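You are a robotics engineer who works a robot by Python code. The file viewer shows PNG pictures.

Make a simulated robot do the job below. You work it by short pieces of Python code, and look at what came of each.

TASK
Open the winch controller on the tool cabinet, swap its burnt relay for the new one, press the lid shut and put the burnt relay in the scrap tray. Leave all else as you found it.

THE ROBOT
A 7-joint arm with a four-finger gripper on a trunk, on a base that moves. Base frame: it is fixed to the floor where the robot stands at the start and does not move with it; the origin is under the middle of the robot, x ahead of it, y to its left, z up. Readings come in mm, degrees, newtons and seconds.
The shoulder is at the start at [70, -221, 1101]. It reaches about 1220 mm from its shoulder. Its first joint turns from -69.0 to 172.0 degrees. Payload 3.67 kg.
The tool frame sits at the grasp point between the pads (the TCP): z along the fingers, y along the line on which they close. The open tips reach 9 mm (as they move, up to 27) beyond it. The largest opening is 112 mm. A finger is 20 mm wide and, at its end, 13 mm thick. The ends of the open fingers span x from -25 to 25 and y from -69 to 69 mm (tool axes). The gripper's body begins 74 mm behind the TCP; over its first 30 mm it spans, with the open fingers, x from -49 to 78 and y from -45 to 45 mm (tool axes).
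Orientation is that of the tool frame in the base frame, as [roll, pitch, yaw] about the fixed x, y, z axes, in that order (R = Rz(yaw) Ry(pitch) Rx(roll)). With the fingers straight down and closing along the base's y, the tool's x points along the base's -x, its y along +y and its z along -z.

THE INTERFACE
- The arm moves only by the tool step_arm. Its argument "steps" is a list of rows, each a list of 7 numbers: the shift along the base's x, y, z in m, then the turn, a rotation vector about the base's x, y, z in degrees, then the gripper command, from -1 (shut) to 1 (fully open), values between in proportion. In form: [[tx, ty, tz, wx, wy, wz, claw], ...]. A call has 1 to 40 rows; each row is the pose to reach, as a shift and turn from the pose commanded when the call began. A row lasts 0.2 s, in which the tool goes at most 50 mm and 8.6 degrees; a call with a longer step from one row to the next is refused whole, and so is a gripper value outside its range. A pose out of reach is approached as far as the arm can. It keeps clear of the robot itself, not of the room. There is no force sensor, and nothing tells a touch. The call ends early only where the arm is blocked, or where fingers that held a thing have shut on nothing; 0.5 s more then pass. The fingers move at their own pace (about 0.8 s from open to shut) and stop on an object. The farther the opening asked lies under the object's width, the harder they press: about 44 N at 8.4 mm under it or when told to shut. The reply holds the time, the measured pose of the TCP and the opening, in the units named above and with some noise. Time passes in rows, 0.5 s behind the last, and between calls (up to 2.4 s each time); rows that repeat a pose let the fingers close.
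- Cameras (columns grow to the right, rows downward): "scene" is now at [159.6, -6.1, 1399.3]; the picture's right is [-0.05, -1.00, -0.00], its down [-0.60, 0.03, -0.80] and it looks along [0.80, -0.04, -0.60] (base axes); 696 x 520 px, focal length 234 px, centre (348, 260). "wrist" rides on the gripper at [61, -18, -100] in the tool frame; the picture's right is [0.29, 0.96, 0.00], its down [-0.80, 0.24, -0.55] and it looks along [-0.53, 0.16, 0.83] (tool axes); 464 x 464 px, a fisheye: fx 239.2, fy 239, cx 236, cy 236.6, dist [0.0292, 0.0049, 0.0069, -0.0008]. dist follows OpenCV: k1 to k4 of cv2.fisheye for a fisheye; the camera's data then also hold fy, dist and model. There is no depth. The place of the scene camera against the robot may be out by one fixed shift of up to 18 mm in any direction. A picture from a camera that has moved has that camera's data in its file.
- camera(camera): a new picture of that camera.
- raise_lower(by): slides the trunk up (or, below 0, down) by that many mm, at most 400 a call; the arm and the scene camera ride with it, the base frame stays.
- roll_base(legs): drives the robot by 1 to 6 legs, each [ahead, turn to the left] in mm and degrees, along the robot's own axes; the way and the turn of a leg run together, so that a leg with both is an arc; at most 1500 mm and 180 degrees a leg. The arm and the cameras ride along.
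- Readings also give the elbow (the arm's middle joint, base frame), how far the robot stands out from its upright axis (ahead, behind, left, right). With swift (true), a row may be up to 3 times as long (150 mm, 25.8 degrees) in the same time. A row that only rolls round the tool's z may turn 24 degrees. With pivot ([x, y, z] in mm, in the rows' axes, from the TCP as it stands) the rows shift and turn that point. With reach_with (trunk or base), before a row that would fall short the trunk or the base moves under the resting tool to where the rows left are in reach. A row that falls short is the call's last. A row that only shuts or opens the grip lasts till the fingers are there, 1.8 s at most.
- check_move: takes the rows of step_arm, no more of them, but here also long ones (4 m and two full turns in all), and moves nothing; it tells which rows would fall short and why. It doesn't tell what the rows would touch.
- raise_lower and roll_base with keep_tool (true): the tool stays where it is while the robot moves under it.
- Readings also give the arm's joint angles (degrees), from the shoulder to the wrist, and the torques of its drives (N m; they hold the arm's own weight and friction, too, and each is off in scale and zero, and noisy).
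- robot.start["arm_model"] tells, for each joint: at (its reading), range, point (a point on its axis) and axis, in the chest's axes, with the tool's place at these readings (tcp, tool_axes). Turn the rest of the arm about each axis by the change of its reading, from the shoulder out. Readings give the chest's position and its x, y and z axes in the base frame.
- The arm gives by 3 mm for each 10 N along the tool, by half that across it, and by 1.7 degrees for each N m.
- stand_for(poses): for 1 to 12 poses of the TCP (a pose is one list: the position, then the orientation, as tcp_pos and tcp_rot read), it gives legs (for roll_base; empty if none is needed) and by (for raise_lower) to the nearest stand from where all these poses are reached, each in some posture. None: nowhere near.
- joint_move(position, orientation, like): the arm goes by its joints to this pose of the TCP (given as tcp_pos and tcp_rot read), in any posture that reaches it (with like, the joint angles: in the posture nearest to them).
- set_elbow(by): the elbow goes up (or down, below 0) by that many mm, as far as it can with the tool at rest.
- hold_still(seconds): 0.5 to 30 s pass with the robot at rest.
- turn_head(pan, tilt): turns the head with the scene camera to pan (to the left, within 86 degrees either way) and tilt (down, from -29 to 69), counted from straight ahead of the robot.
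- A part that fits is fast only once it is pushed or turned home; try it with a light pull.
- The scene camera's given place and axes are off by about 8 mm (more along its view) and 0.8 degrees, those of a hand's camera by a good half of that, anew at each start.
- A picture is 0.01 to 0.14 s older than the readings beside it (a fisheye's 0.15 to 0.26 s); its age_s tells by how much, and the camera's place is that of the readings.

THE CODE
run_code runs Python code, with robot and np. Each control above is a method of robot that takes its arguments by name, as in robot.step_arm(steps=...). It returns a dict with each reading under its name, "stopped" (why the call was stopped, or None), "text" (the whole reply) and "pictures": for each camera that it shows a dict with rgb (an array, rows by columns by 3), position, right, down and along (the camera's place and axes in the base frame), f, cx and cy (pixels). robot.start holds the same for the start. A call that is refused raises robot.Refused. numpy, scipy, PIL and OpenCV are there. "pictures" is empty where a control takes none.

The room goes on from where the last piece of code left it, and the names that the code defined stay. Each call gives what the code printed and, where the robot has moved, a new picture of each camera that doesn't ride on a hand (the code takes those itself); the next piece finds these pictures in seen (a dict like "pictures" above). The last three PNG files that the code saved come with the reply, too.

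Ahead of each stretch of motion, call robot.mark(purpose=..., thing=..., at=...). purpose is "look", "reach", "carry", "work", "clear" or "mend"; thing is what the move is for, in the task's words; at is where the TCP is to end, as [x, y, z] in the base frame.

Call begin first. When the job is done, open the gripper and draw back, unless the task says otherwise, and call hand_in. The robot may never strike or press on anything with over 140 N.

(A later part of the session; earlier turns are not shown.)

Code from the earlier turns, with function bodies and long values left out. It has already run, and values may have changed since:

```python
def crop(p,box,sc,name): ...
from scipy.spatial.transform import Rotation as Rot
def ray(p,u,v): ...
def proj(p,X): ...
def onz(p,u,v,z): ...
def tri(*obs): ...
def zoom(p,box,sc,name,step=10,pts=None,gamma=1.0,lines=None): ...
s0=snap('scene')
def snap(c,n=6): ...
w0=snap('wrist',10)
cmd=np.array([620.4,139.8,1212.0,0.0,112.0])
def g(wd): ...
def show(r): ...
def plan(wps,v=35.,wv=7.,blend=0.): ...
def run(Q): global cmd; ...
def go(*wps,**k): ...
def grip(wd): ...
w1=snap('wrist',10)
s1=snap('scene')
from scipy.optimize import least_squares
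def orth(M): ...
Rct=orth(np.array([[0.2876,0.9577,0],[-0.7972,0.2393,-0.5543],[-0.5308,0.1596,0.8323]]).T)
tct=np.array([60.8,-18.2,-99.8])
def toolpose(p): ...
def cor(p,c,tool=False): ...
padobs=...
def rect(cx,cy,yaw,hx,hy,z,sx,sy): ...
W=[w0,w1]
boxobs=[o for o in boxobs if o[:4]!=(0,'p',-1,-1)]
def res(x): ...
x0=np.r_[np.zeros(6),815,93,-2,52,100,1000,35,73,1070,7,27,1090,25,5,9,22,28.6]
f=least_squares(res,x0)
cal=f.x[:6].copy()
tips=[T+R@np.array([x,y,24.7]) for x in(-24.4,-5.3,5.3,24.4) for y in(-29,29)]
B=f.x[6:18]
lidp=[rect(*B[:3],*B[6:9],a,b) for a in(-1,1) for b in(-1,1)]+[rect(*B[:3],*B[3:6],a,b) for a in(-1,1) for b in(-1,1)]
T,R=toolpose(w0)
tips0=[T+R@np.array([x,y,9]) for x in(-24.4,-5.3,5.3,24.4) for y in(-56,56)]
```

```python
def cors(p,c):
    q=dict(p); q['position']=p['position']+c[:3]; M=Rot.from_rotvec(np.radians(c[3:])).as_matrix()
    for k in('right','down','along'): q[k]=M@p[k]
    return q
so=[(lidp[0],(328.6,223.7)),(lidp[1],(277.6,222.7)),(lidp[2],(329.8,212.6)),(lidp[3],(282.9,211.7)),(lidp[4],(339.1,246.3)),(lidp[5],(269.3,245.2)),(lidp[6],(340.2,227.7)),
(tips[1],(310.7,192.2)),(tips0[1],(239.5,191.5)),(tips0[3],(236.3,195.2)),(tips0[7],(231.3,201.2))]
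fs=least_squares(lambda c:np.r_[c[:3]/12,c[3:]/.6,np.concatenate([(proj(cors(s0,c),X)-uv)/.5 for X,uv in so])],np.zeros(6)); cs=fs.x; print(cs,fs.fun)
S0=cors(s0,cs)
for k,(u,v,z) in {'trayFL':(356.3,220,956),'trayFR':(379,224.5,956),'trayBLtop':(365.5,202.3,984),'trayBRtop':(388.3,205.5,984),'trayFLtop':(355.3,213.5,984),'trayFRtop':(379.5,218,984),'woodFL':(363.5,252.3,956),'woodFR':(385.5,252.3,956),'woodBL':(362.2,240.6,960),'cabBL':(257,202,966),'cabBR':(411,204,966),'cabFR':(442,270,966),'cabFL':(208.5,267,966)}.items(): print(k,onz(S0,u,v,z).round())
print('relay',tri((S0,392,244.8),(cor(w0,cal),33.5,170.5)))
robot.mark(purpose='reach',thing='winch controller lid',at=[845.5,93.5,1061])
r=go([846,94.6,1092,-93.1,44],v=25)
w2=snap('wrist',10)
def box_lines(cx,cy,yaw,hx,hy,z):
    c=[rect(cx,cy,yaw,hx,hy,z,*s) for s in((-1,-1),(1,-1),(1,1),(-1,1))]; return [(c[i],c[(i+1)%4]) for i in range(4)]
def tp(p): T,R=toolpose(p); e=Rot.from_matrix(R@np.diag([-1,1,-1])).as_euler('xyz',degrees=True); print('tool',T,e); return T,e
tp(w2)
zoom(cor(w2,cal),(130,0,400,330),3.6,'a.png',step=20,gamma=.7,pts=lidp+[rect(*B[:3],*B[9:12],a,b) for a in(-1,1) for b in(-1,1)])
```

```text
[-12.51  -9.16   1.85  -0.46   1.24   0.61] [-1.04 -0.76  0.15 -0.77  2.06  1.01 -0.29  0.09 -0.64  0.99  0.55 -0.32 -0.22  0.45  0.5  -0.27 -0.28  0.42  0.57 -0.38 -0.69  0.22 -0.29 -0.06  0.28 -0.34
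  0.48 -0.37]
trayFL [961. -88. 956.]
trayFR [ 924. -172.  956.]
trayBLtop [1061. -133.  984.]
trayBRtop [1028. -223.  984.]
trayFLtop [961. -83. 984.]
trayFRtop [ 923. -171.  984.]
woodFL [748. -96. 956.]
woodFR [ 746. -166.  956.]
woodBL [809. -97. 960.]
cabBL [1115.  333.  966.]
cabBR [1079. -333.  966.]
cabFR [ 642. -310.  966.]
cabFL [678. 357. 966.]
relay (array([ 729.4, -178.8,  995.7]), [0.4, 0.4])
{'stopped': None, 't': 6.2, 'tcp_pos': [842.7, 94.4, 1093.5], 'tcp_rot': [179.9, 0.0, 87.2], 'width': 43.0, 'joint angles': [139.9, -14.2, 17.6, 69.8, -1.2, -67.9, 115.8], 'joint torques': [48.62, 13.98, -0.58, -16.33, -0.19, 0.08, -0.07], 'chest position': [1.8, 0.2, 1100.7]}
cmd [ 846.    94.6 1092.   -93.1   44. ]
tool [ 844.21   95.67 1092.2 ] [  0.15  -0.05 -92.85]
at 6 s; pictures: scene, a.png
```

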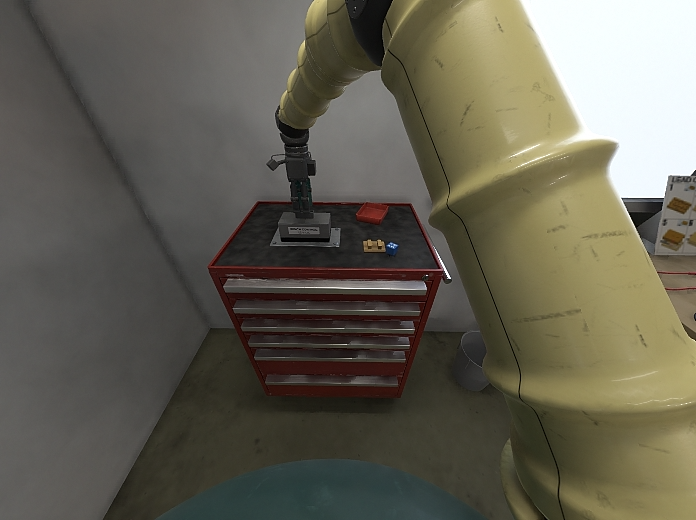

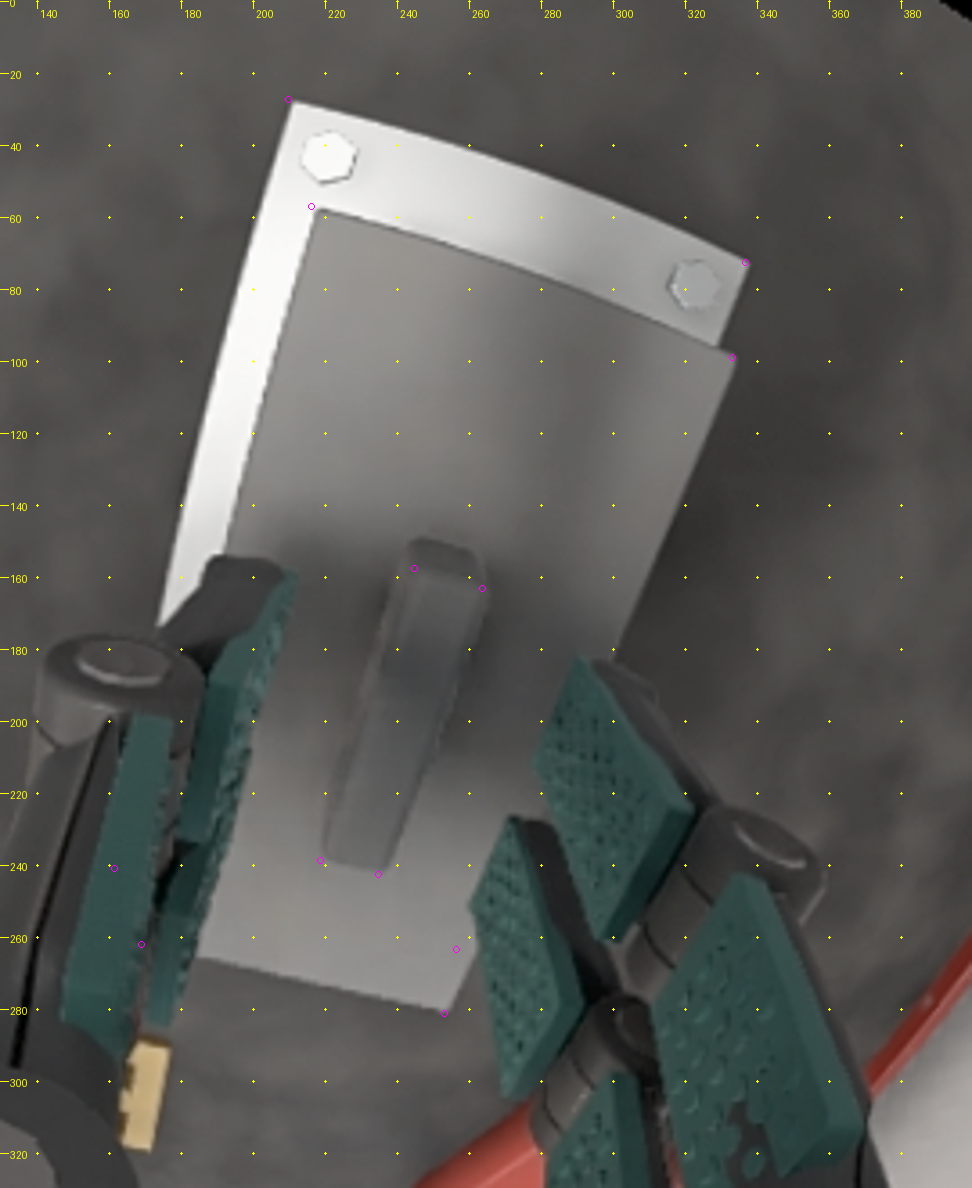

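```python
Q=plan([[847,93.8,1061.5,-93.1,34]],v=15)
q=Q[-1].copy(); q[4]=0
r=run(np.vstack([Q,q]))
w3=snap('wrist',10); tp(w3)
zoom(cor(w3,cal),(130,0,400,340),3.6,'a.png',step=20,gamma=.7,pts=lidp+[rect(*B[:3],*B[9:12],a,b) for a in(-1,1) for b in(-1,1)])
```

```text
{'stopped': None, 't': 7.9, 'tcp_pos': [846.1, 92.9, 1062.0], 'tcp_rot': [-180.0, 0.0, 87.2], 'width': 13.9, 'joint angles': [138.4, -14.6, 17.1, 71.1, -1.0, -65.2, 115.6], 'joint torques': [49.04, 13.69, 0.73, -13.62, 0.06, -0.19, -0.24], 'chest position': [2.0, 0.2, 1100.7]}
cmd [ 847.    93.8 1061.5  -93.1    0. ]
tool [ 846.19   93.09 1060.29] [  0.     0.01 -92.82]
at 8 s; pictures: scene, a.png
```

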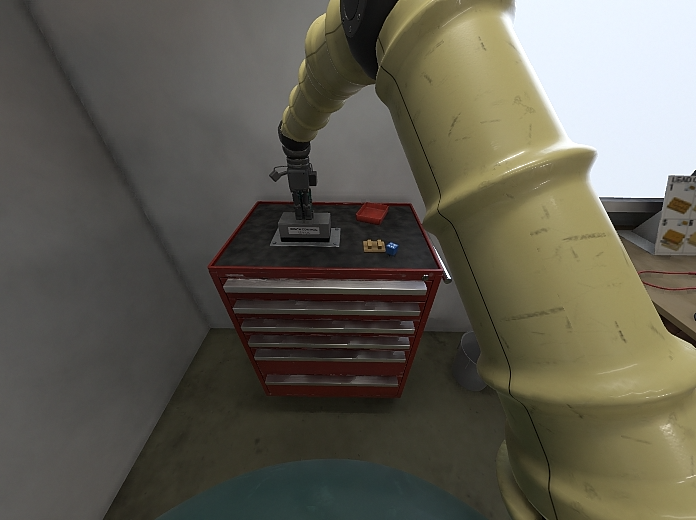

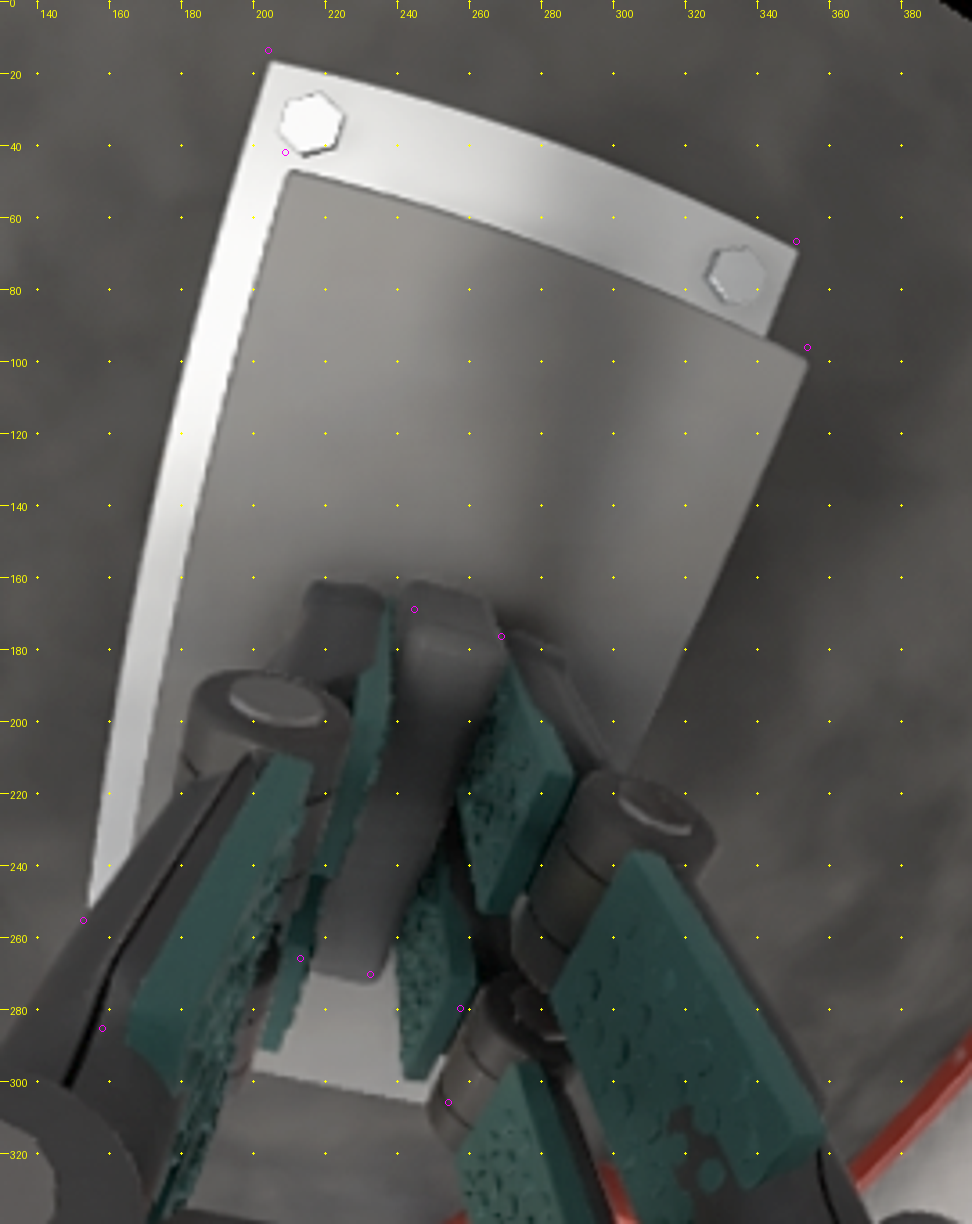

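```python
lid_cmd=cmd.copy()
print(robot.check_move(steps=[[0,0,.075,0,0,0,-1],[.135,-.007,.075,0,0,0,-1],[.135,-.007,-.02,0,0,0,-1]])['text'])
robot.mark(purpose='work',thing='winch controller lid',at=[847,93.8,1135])
r=run([cmd+[0,0,dz,0,0] for dz in(3,7,12,18,27,39,53,66,73)])
w4=snap('wrist',10); tp(w4); s4=snap('scene')
zoom(cor(w4,cal),(130,0,400,340),3.2,'a.png',step=20,gamma=.7)
zoom(s4,(260,170,360,255),10,'b.png',gamma=.7)
```

```text
every row is in reach
{'stopped': None, 't': 10.1, 'tcp_pos': [847.7, 93.7, 1132.9], 'tcp_rot': [-179.9, 0.1, 87.2], 'width': 13.9, 'joint angles': [140.7, -13.8, 17.8, 66.6, -1.2, -72.1, 115.6], 'joint torques': [49.1, 14.52, -0.22, -16.49, -0.26, -0.02, -0.16], 'chest position': [2.0, 0.3, 1101.5]}
cmd [ 847.    93.8 1134.5  -93.1    0. ]
tool [ 848.01   94.22 1131.65] [  0.03  -0.04 -92.75]
at 10 s; pictures: scene, a.png, b.png
```

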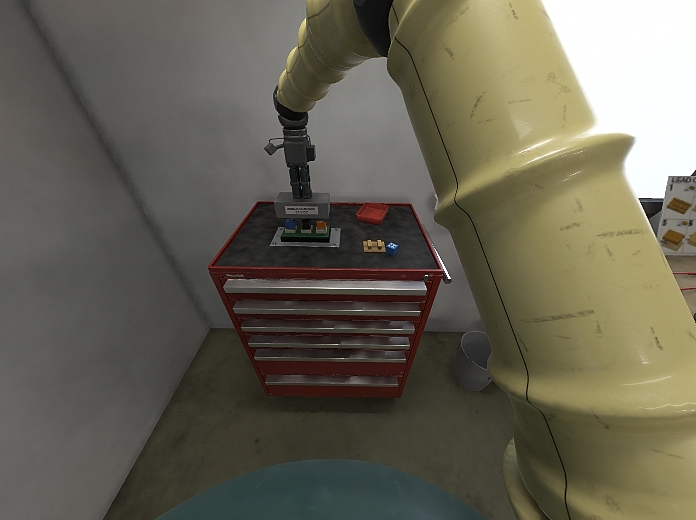

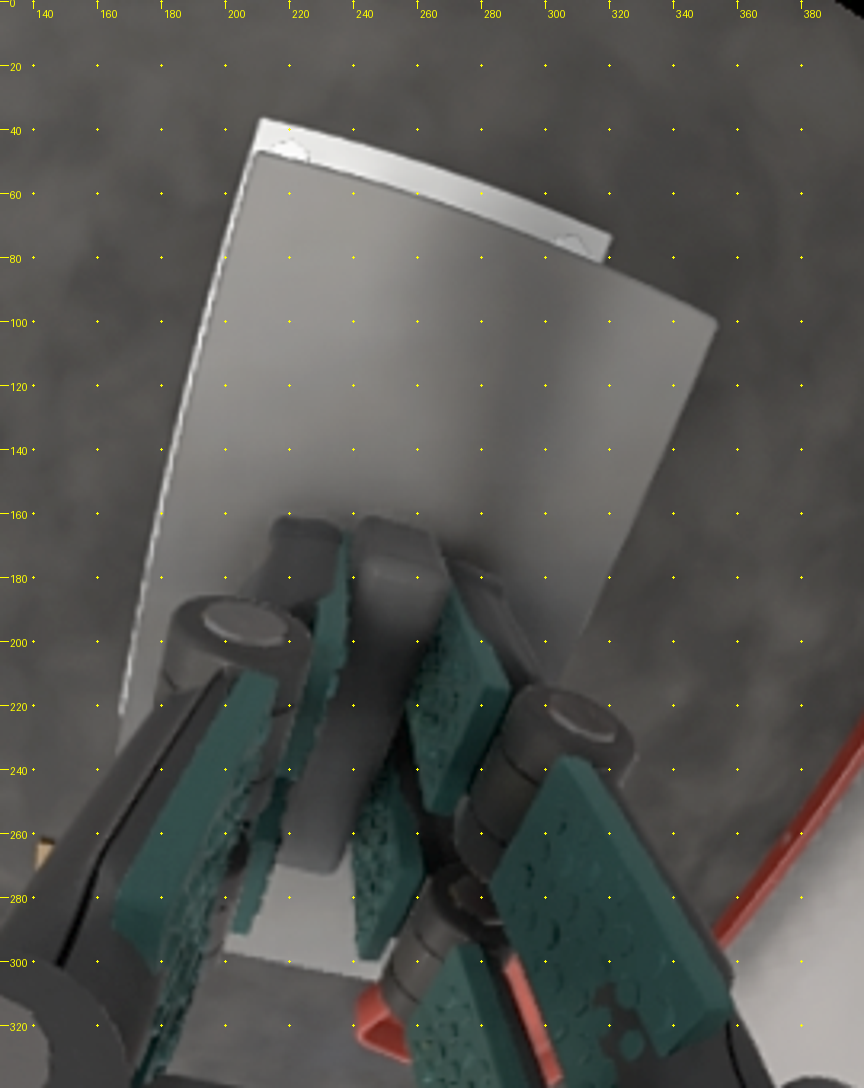

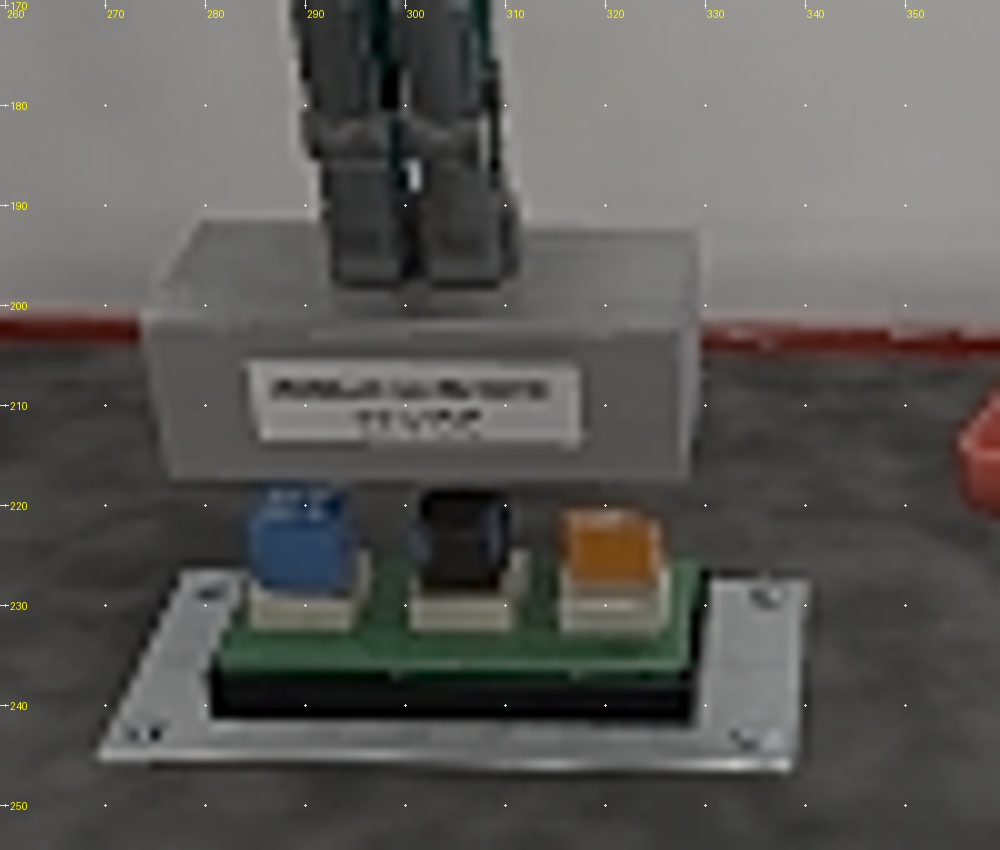

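```python
def onvert(p,u,v,XY):
    o,d=ray(p,u,v); t=((np.array(XY)[:2]-o[:2])@d[:2])/(d[:2]@d[:2]); return o+t*d
C0=cor(w0,cal)
print(onvert(C0,225.2,254.3,lidp[1]),onvert(C0,135.6,228,lidp[0]),onvert(S0,280.3,237.2,lidp[1]),onvert(S0,329,237.6,lidp[0]))
print(onvert(S0,276.5,217.2,lidp[1]),onvert(S0,273.5,201,lidp[1]))
zoom(w0,(190,225,260,295),14,'a.png',gamma=.7)
zoom(s4,(310,220,400,260),14,'b.png',gamma=.7)
print('wood',tri((S0,362.2,240.6),(cor(w1,cal),201.8,268.5)),tri((S0,363.5,251.6),(cor(w1,cal),169.3,260.8)))
```

```text
[810.59 176.89 978.15] [803.01  15.39 976.64] [810.87 175.85 978.1 ] [802.57  14.86 978.73]
[ 811.05  175.19 1051.7 ] [ 811.25  174.5  1105.24]
wood (array([805.8, -96.6, 962.8]), [0.3, 0.3]) (array([752.8, -97.7, 957.2]), [2.4, 2.4])
at 10 s; pictures: a.png, b.png
```

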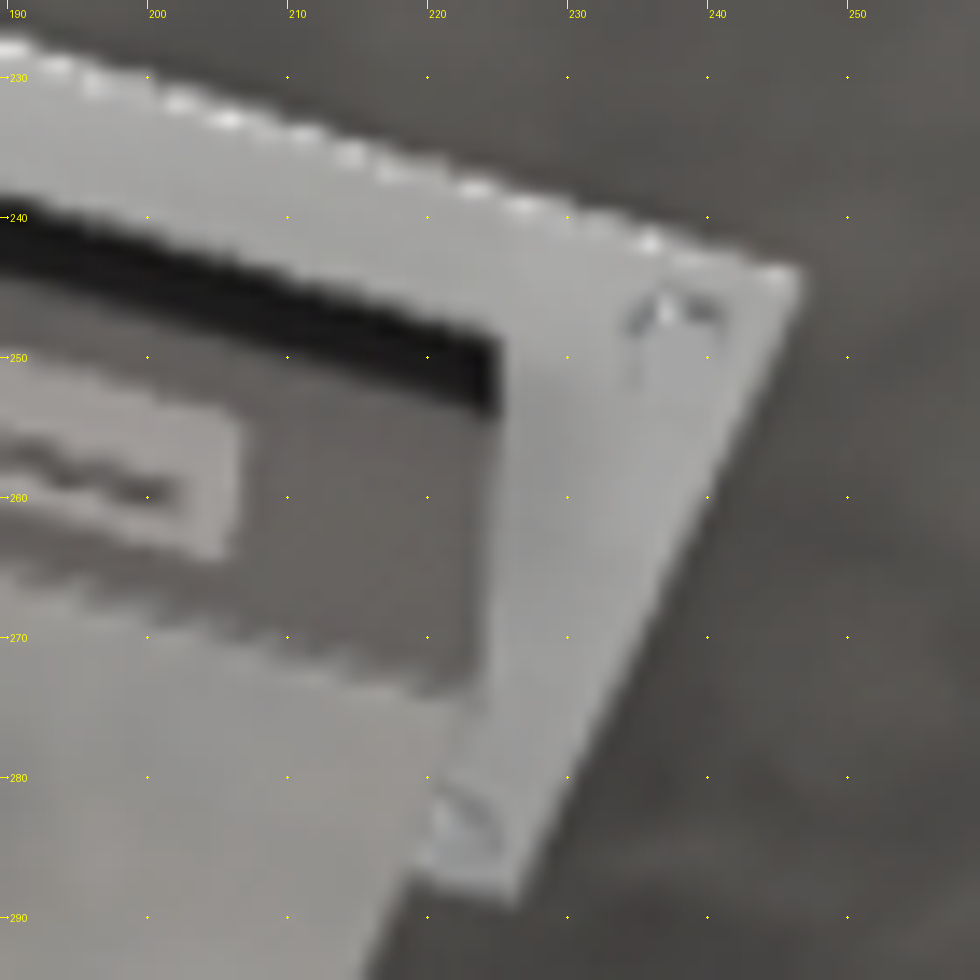

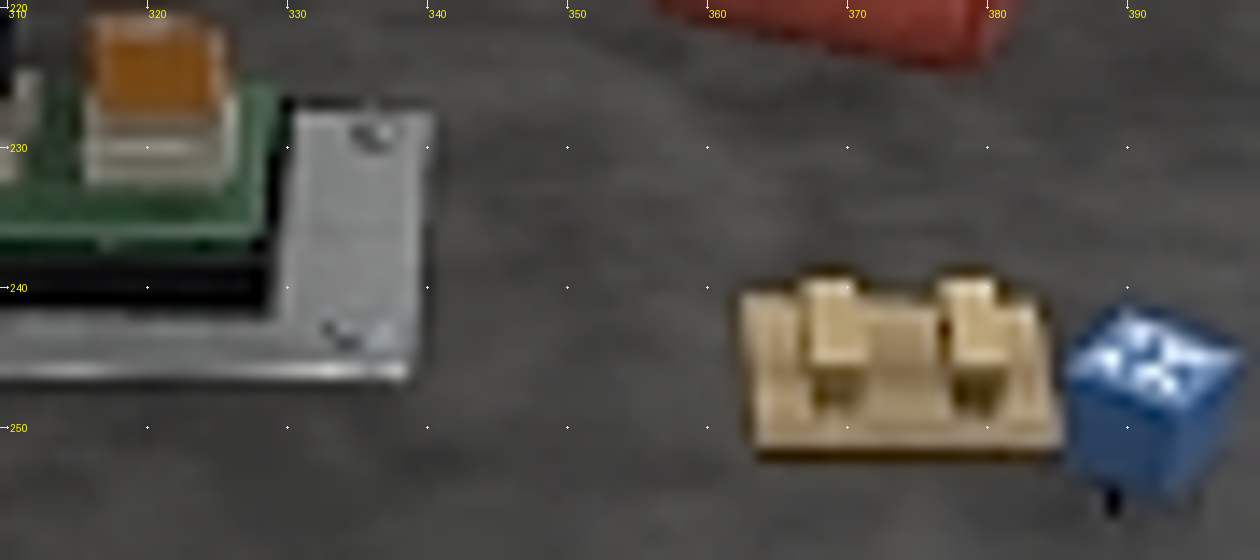

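```python
robot.mark(purpose='carry',thing='winch controller lid',at=[975,87,1039.5])
Q=plan([[975,87,1134.5,-93.1,0],[975,87,1047,-93.1,0]],v=30,blend=35)
r=run(np.vstack([Q,[975,87,1042,-93.1,0],[975,87,1039.5,-93.1,0]]))
w5=snap('wrist',10); tp(w5); s5=snap('scene')
zoom(cor(w5,cal),(0,0,400,340),3.2,'a.png',step=20,gamma=.7)
zoom(s5,(260,170,360,255),10,'b.png',gamma=.7)
```

```text
{'stopped': None, 't': 12.6, 'tcp_pos': [974.9, 85.6, 1039.7], 'tcp_rot': [-180.0, 0.0, 87.2], 'width': 13.9, 'joint angles': [118.9, -15.0, 13.7, 38.2, -5.0, -79.7, 113.4], 'joint torques': [60.11, 8.76, 0.66, -15.59, -0.2, 0.21, -0.13], 'chest position': [2.0, 0.1, 1101.2]}
cmd [ 975.    87.  1039.5  -93.1    0. ]
tool [ 976.77   86.64 1038.29] [ -0.08  -0.02 -92.9 ]
at 13 s; pictures: scene, a.png, b.png
```

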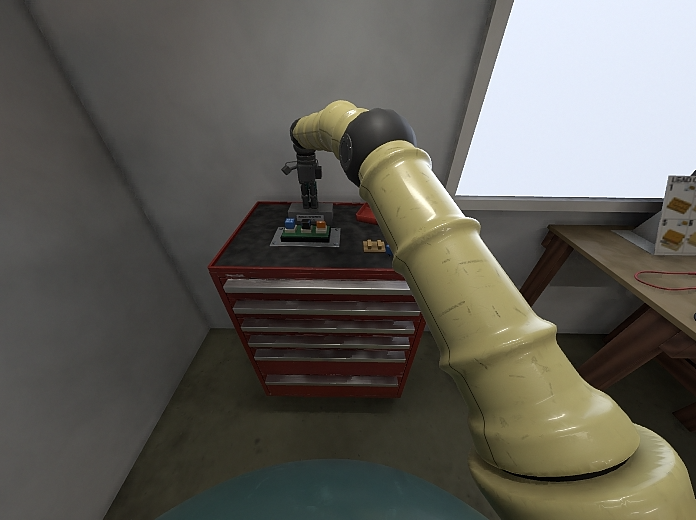

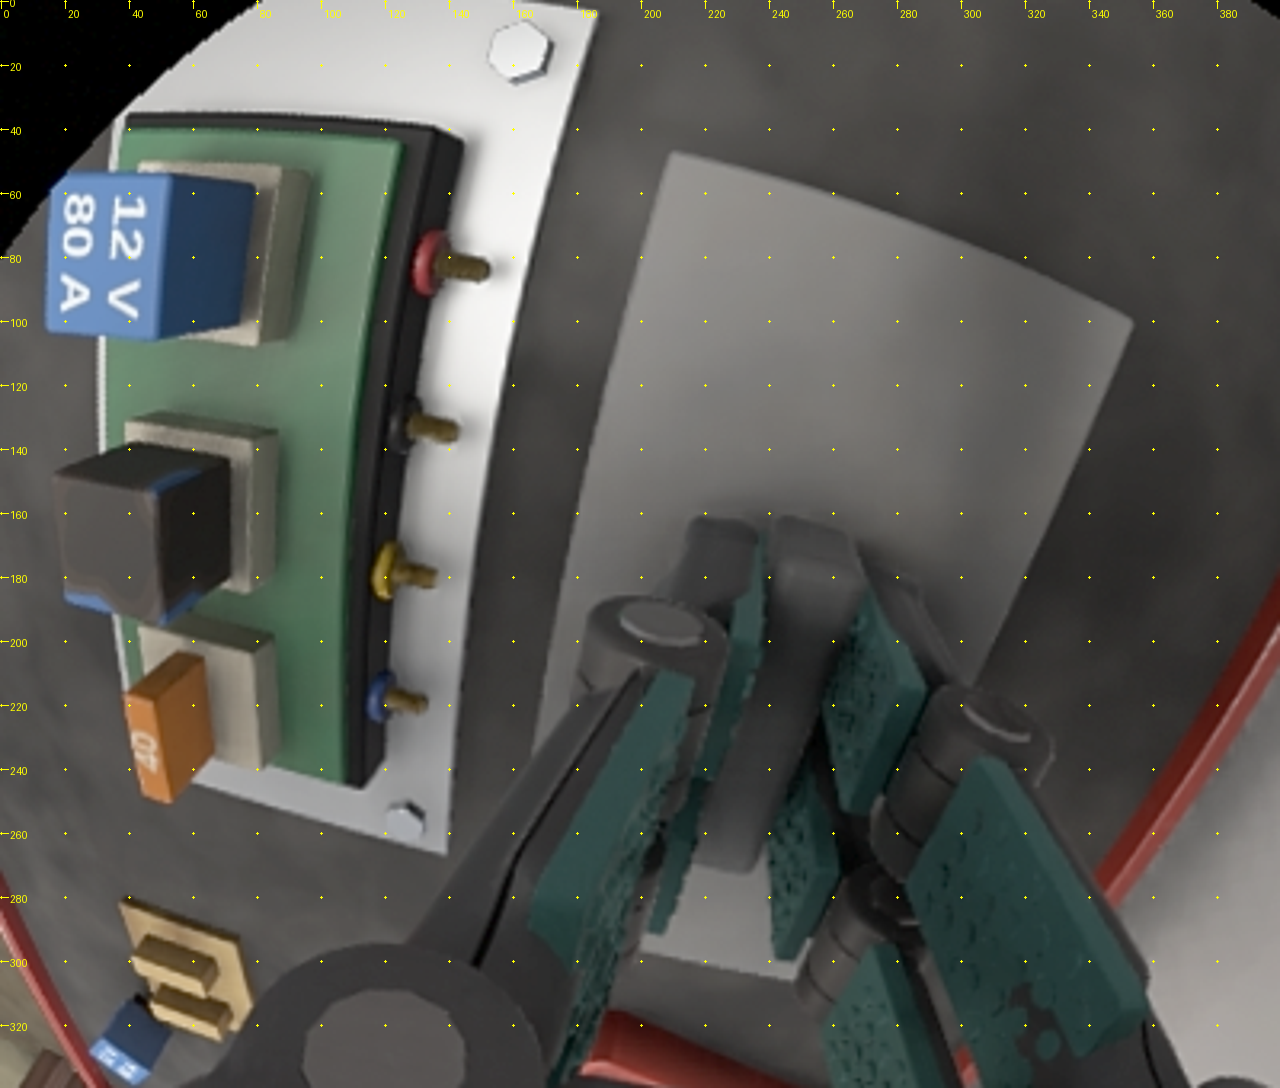

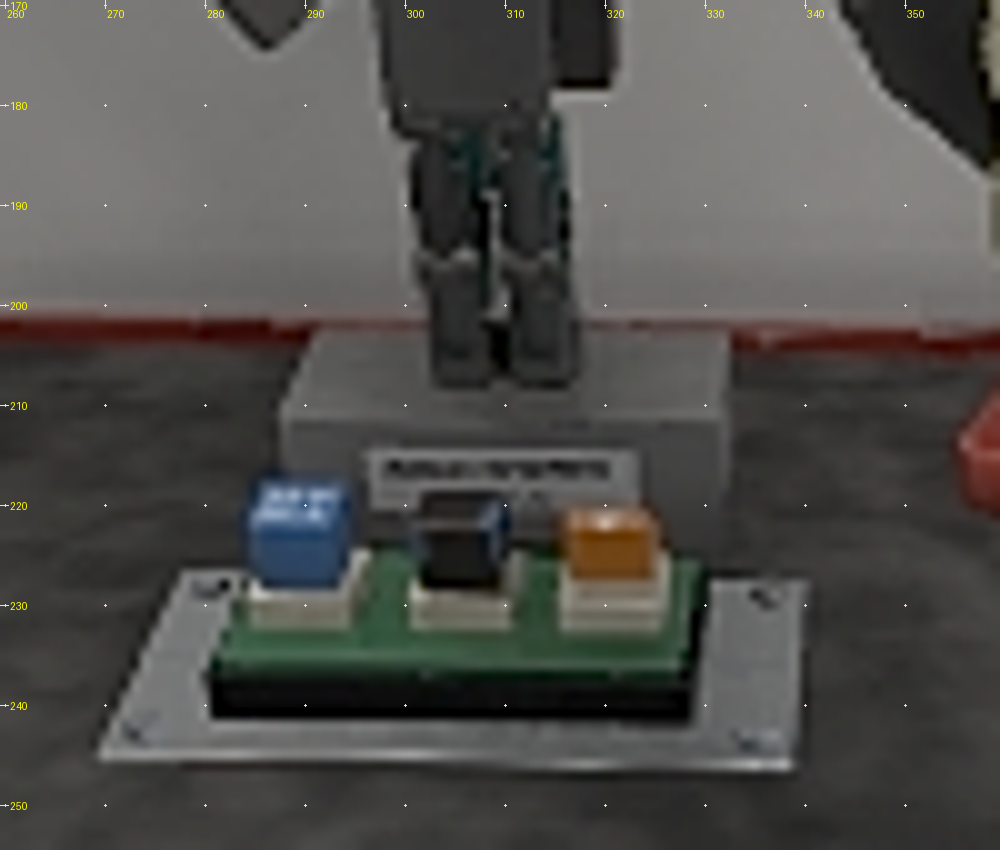

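```python
C5=cor(w5,cal)
zoom(C5,(5,25,150,275),5,'a.png',gamma=.7,pts=lidp[4:])
print('blue top',tri((S0,289,219.5),(C5,33,79)))
print('burnt top',tri((S0,305.7,220),(C5,34.5,171.5)))
print('new',tri((S0,392,244.8),(C5,37,331),(C0,33.5,170.5)))
zoom(C5,(15,270,90,350),13,'b.png',gamma=.8)
```

```text
blue top (array([ 851.2,  145.7, 1021.4]), [1.4, 1.4])
burnt top (array([ 848.4,   90.9, 1020.5]), [0.8, 0.8])
new (array([ 733.5, -181.6,  991.5]), [1.9, 1.3, 2.2])
at 13 s; pictures: a.png, b.png
```

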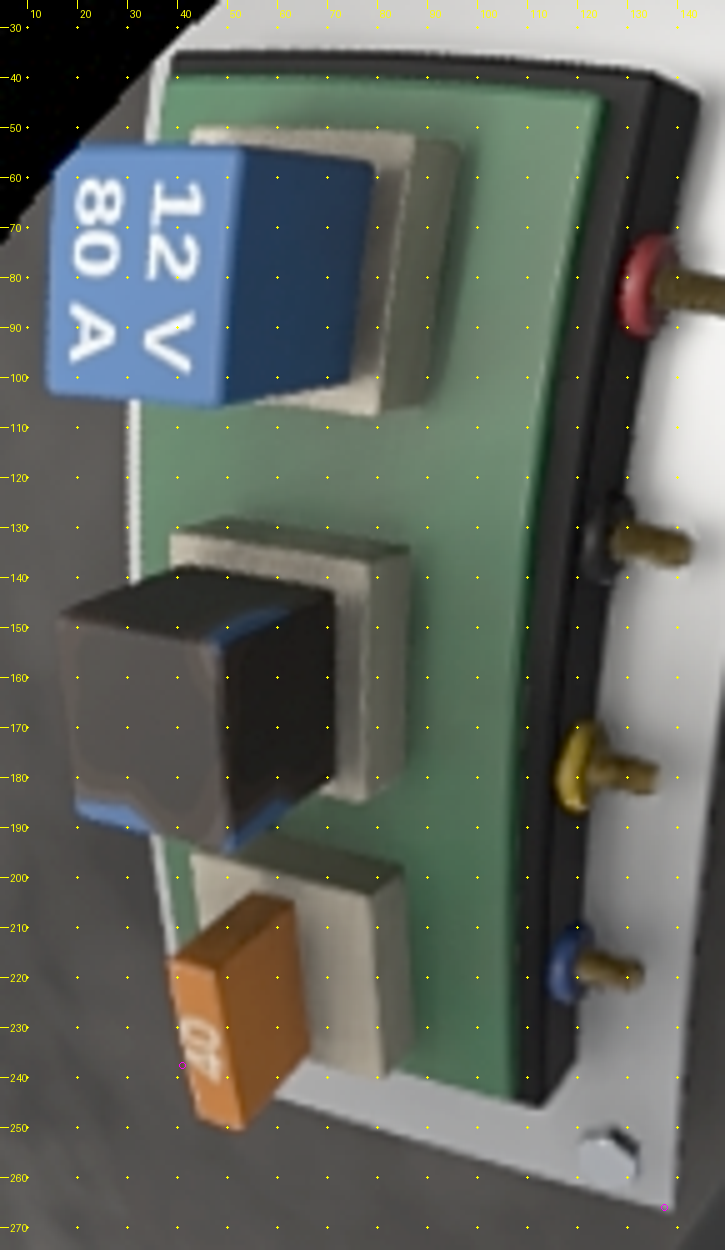

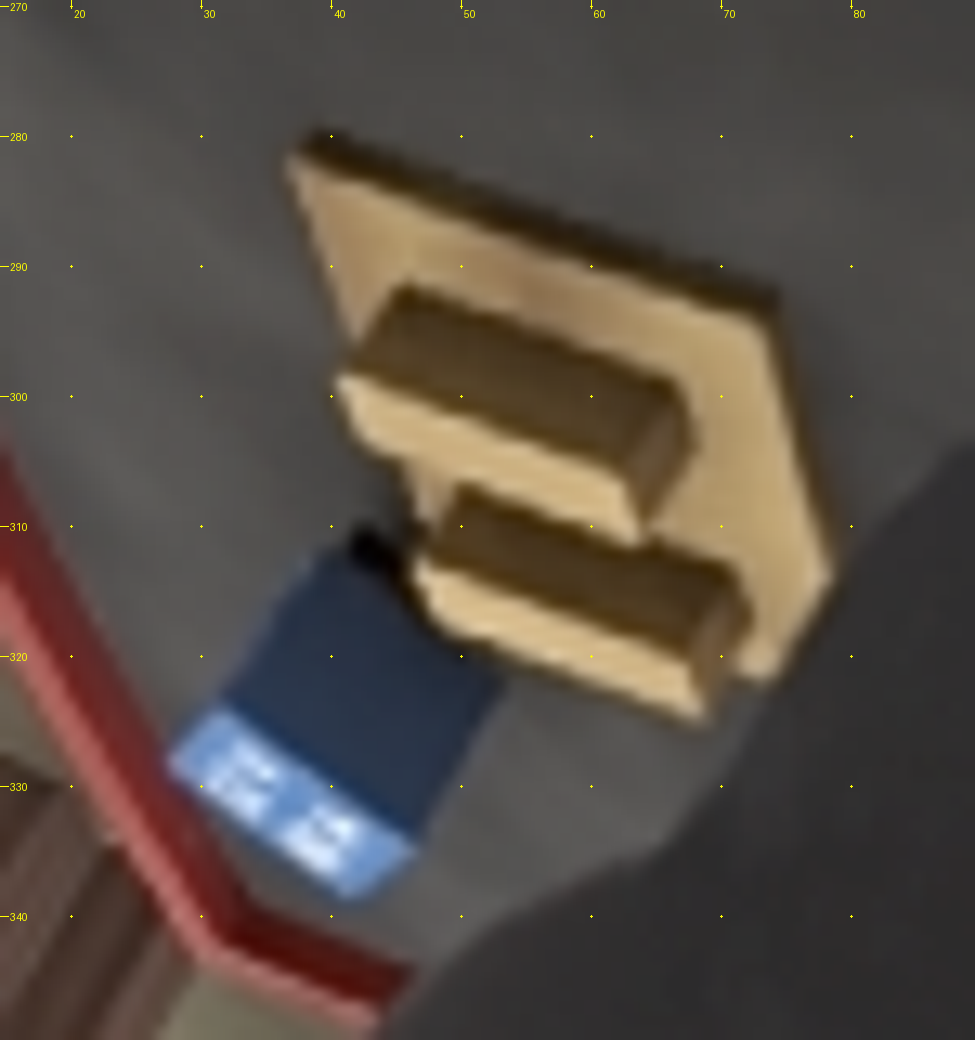

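```python
lidpark=cmd.copy()
robot.mark(purpose='clear',thing='winch controller lid',at=[975,87,1039.5])
grip(34)
w6=snap('wrist',10)
robot.mark(purpose='reach',thing='burnt relay',at=[847,92,1075])
r=go([975,87,1092,-93.1,44],[847,92,1075,-93.1,54],v=30,blend=25)
w7=snap('wrist',10); tp(w7); C7=cor(w7,cal)
zoom(C7,(130,0,400,340),3.6,'a.png',step=20,gamma=.7,pts=lidp[4:])
zoom(cor(w6,cal),(0,0,400,340),2.5,'b.png',step=20,gamma=.7)
```

```text
{'stopped': None, 't': 13.5, 'tcp_pos': [975.5, 84.4, 1041.3], 'tcp_rot': [-179.9, 0.0, 87.2], 'width': 31.7, 'joint angles': [119.0, -15.0, 13.7, 38.4, -5.0, -79.7, 113.4], 'joint torques': [59.15, 9.0, 0.63, -15.66, -0.24, 0.09, -0.16], 'chest position': [1.8, 0.2, 1101.2]}
cmd [ 975.    87.  1039.5  -93.1   34. ]
{'stopped': None, 't': 15.5, 'tcp_pos': [848.3, 91.6, 1073.6], 'tcp_rot': [-179.9, -0.1, 86.7], 'width': 53.5, 'joint angles': [138.4, -13.9, 17.7, 70.1, -1.8, -66.6, 116.4], 'joint torques': [49.12, 13.42, 0.33, -15.89, -0.19, 0.0, -0.17], 'chest position': [1.9, 0.1, 1101.5]}
cmd [ 847.    92.  1075.   -93.1   54. ]
tool [ 848.3    91.72 1073.03] [ -0.09   0.04 -93.32]
at 16 s; pictures: scene, a.png, b.png
```

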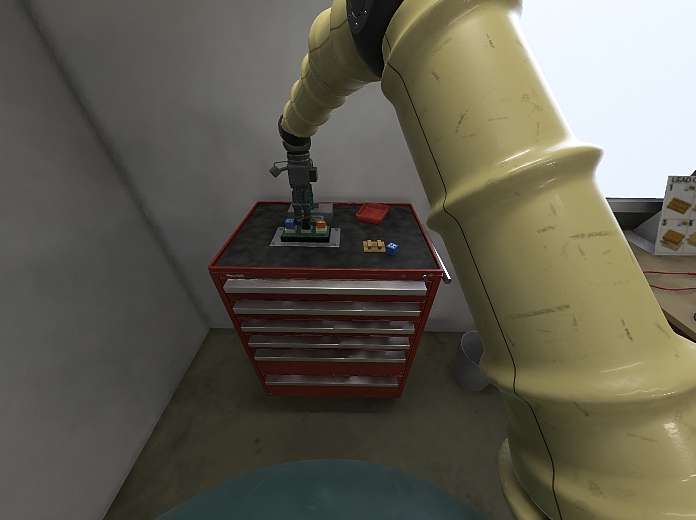

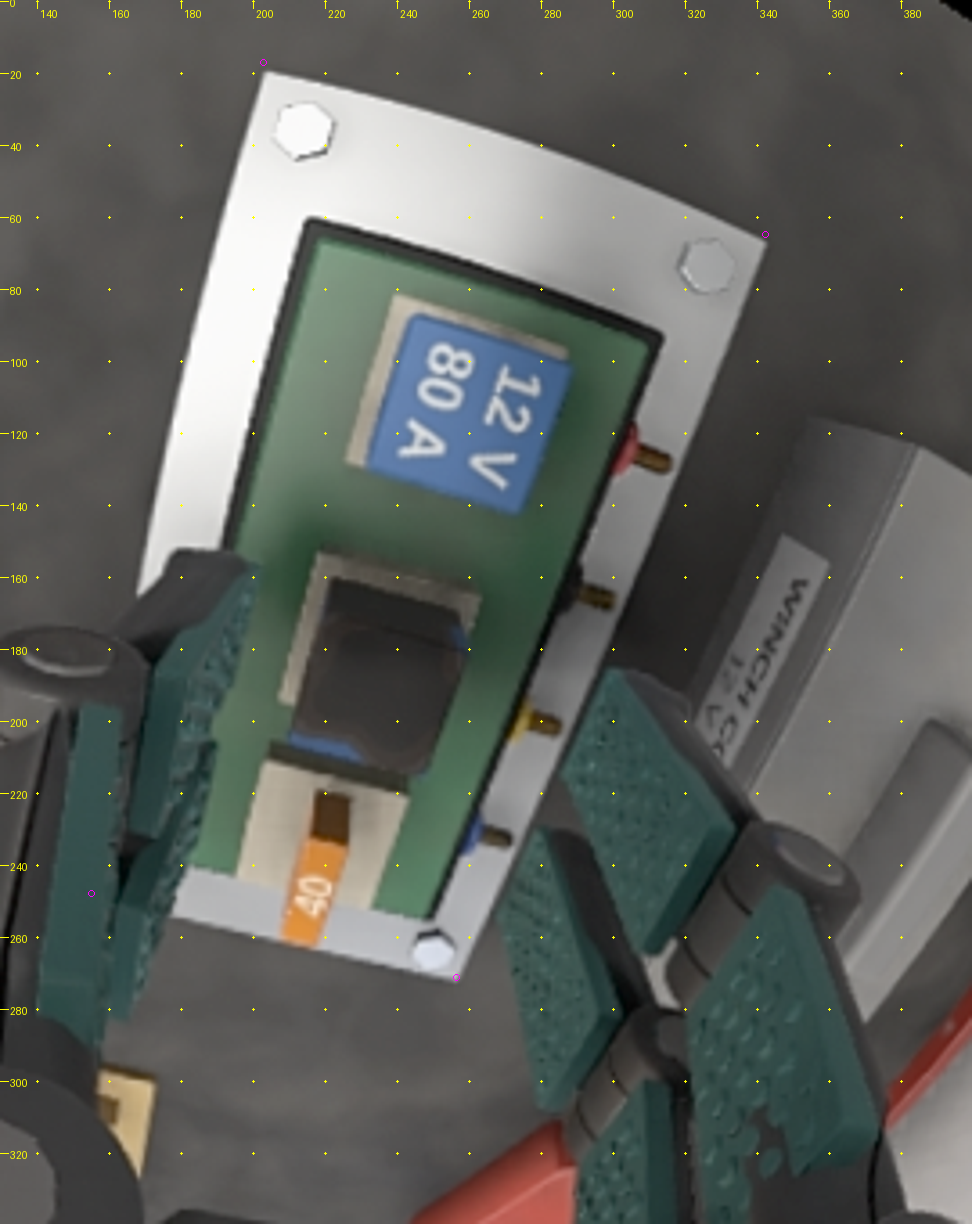

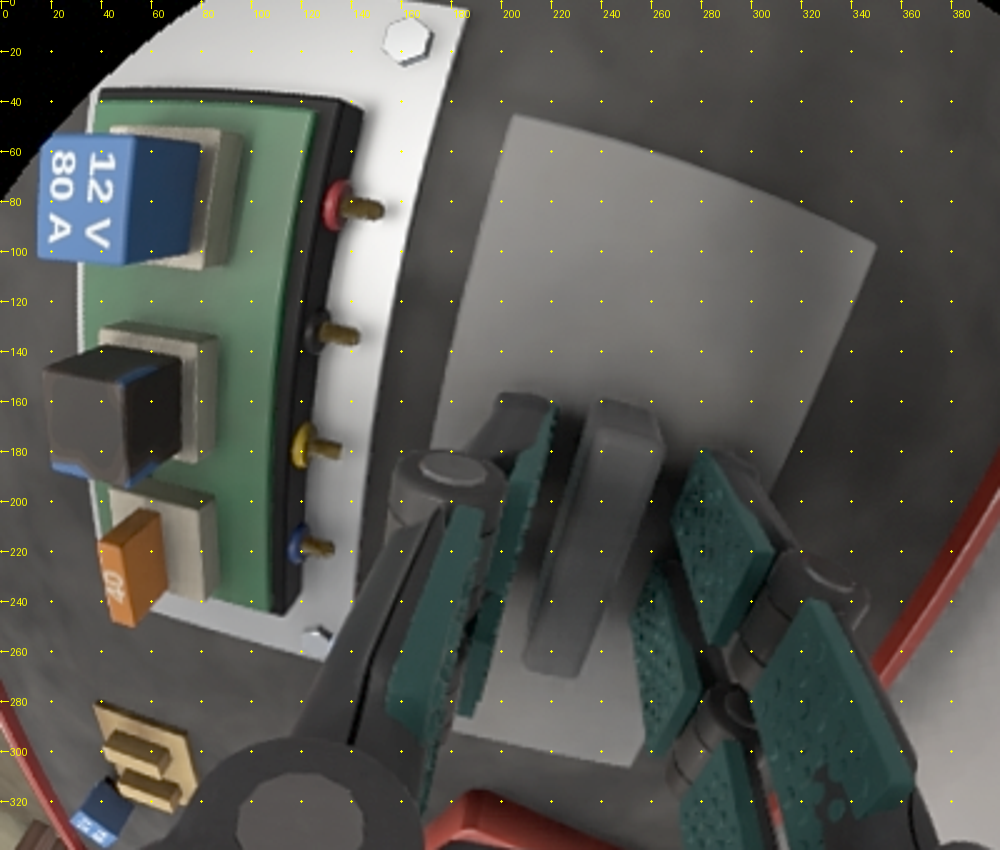

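```python
zoom(C7,(195,10,350,150),8,'a.png',gamma=.7)
zoom(C7,(175,140,300,280),8,'b.png',gamma=.55)
```

```text
at 16 s; pictures: a.png, b.png
```

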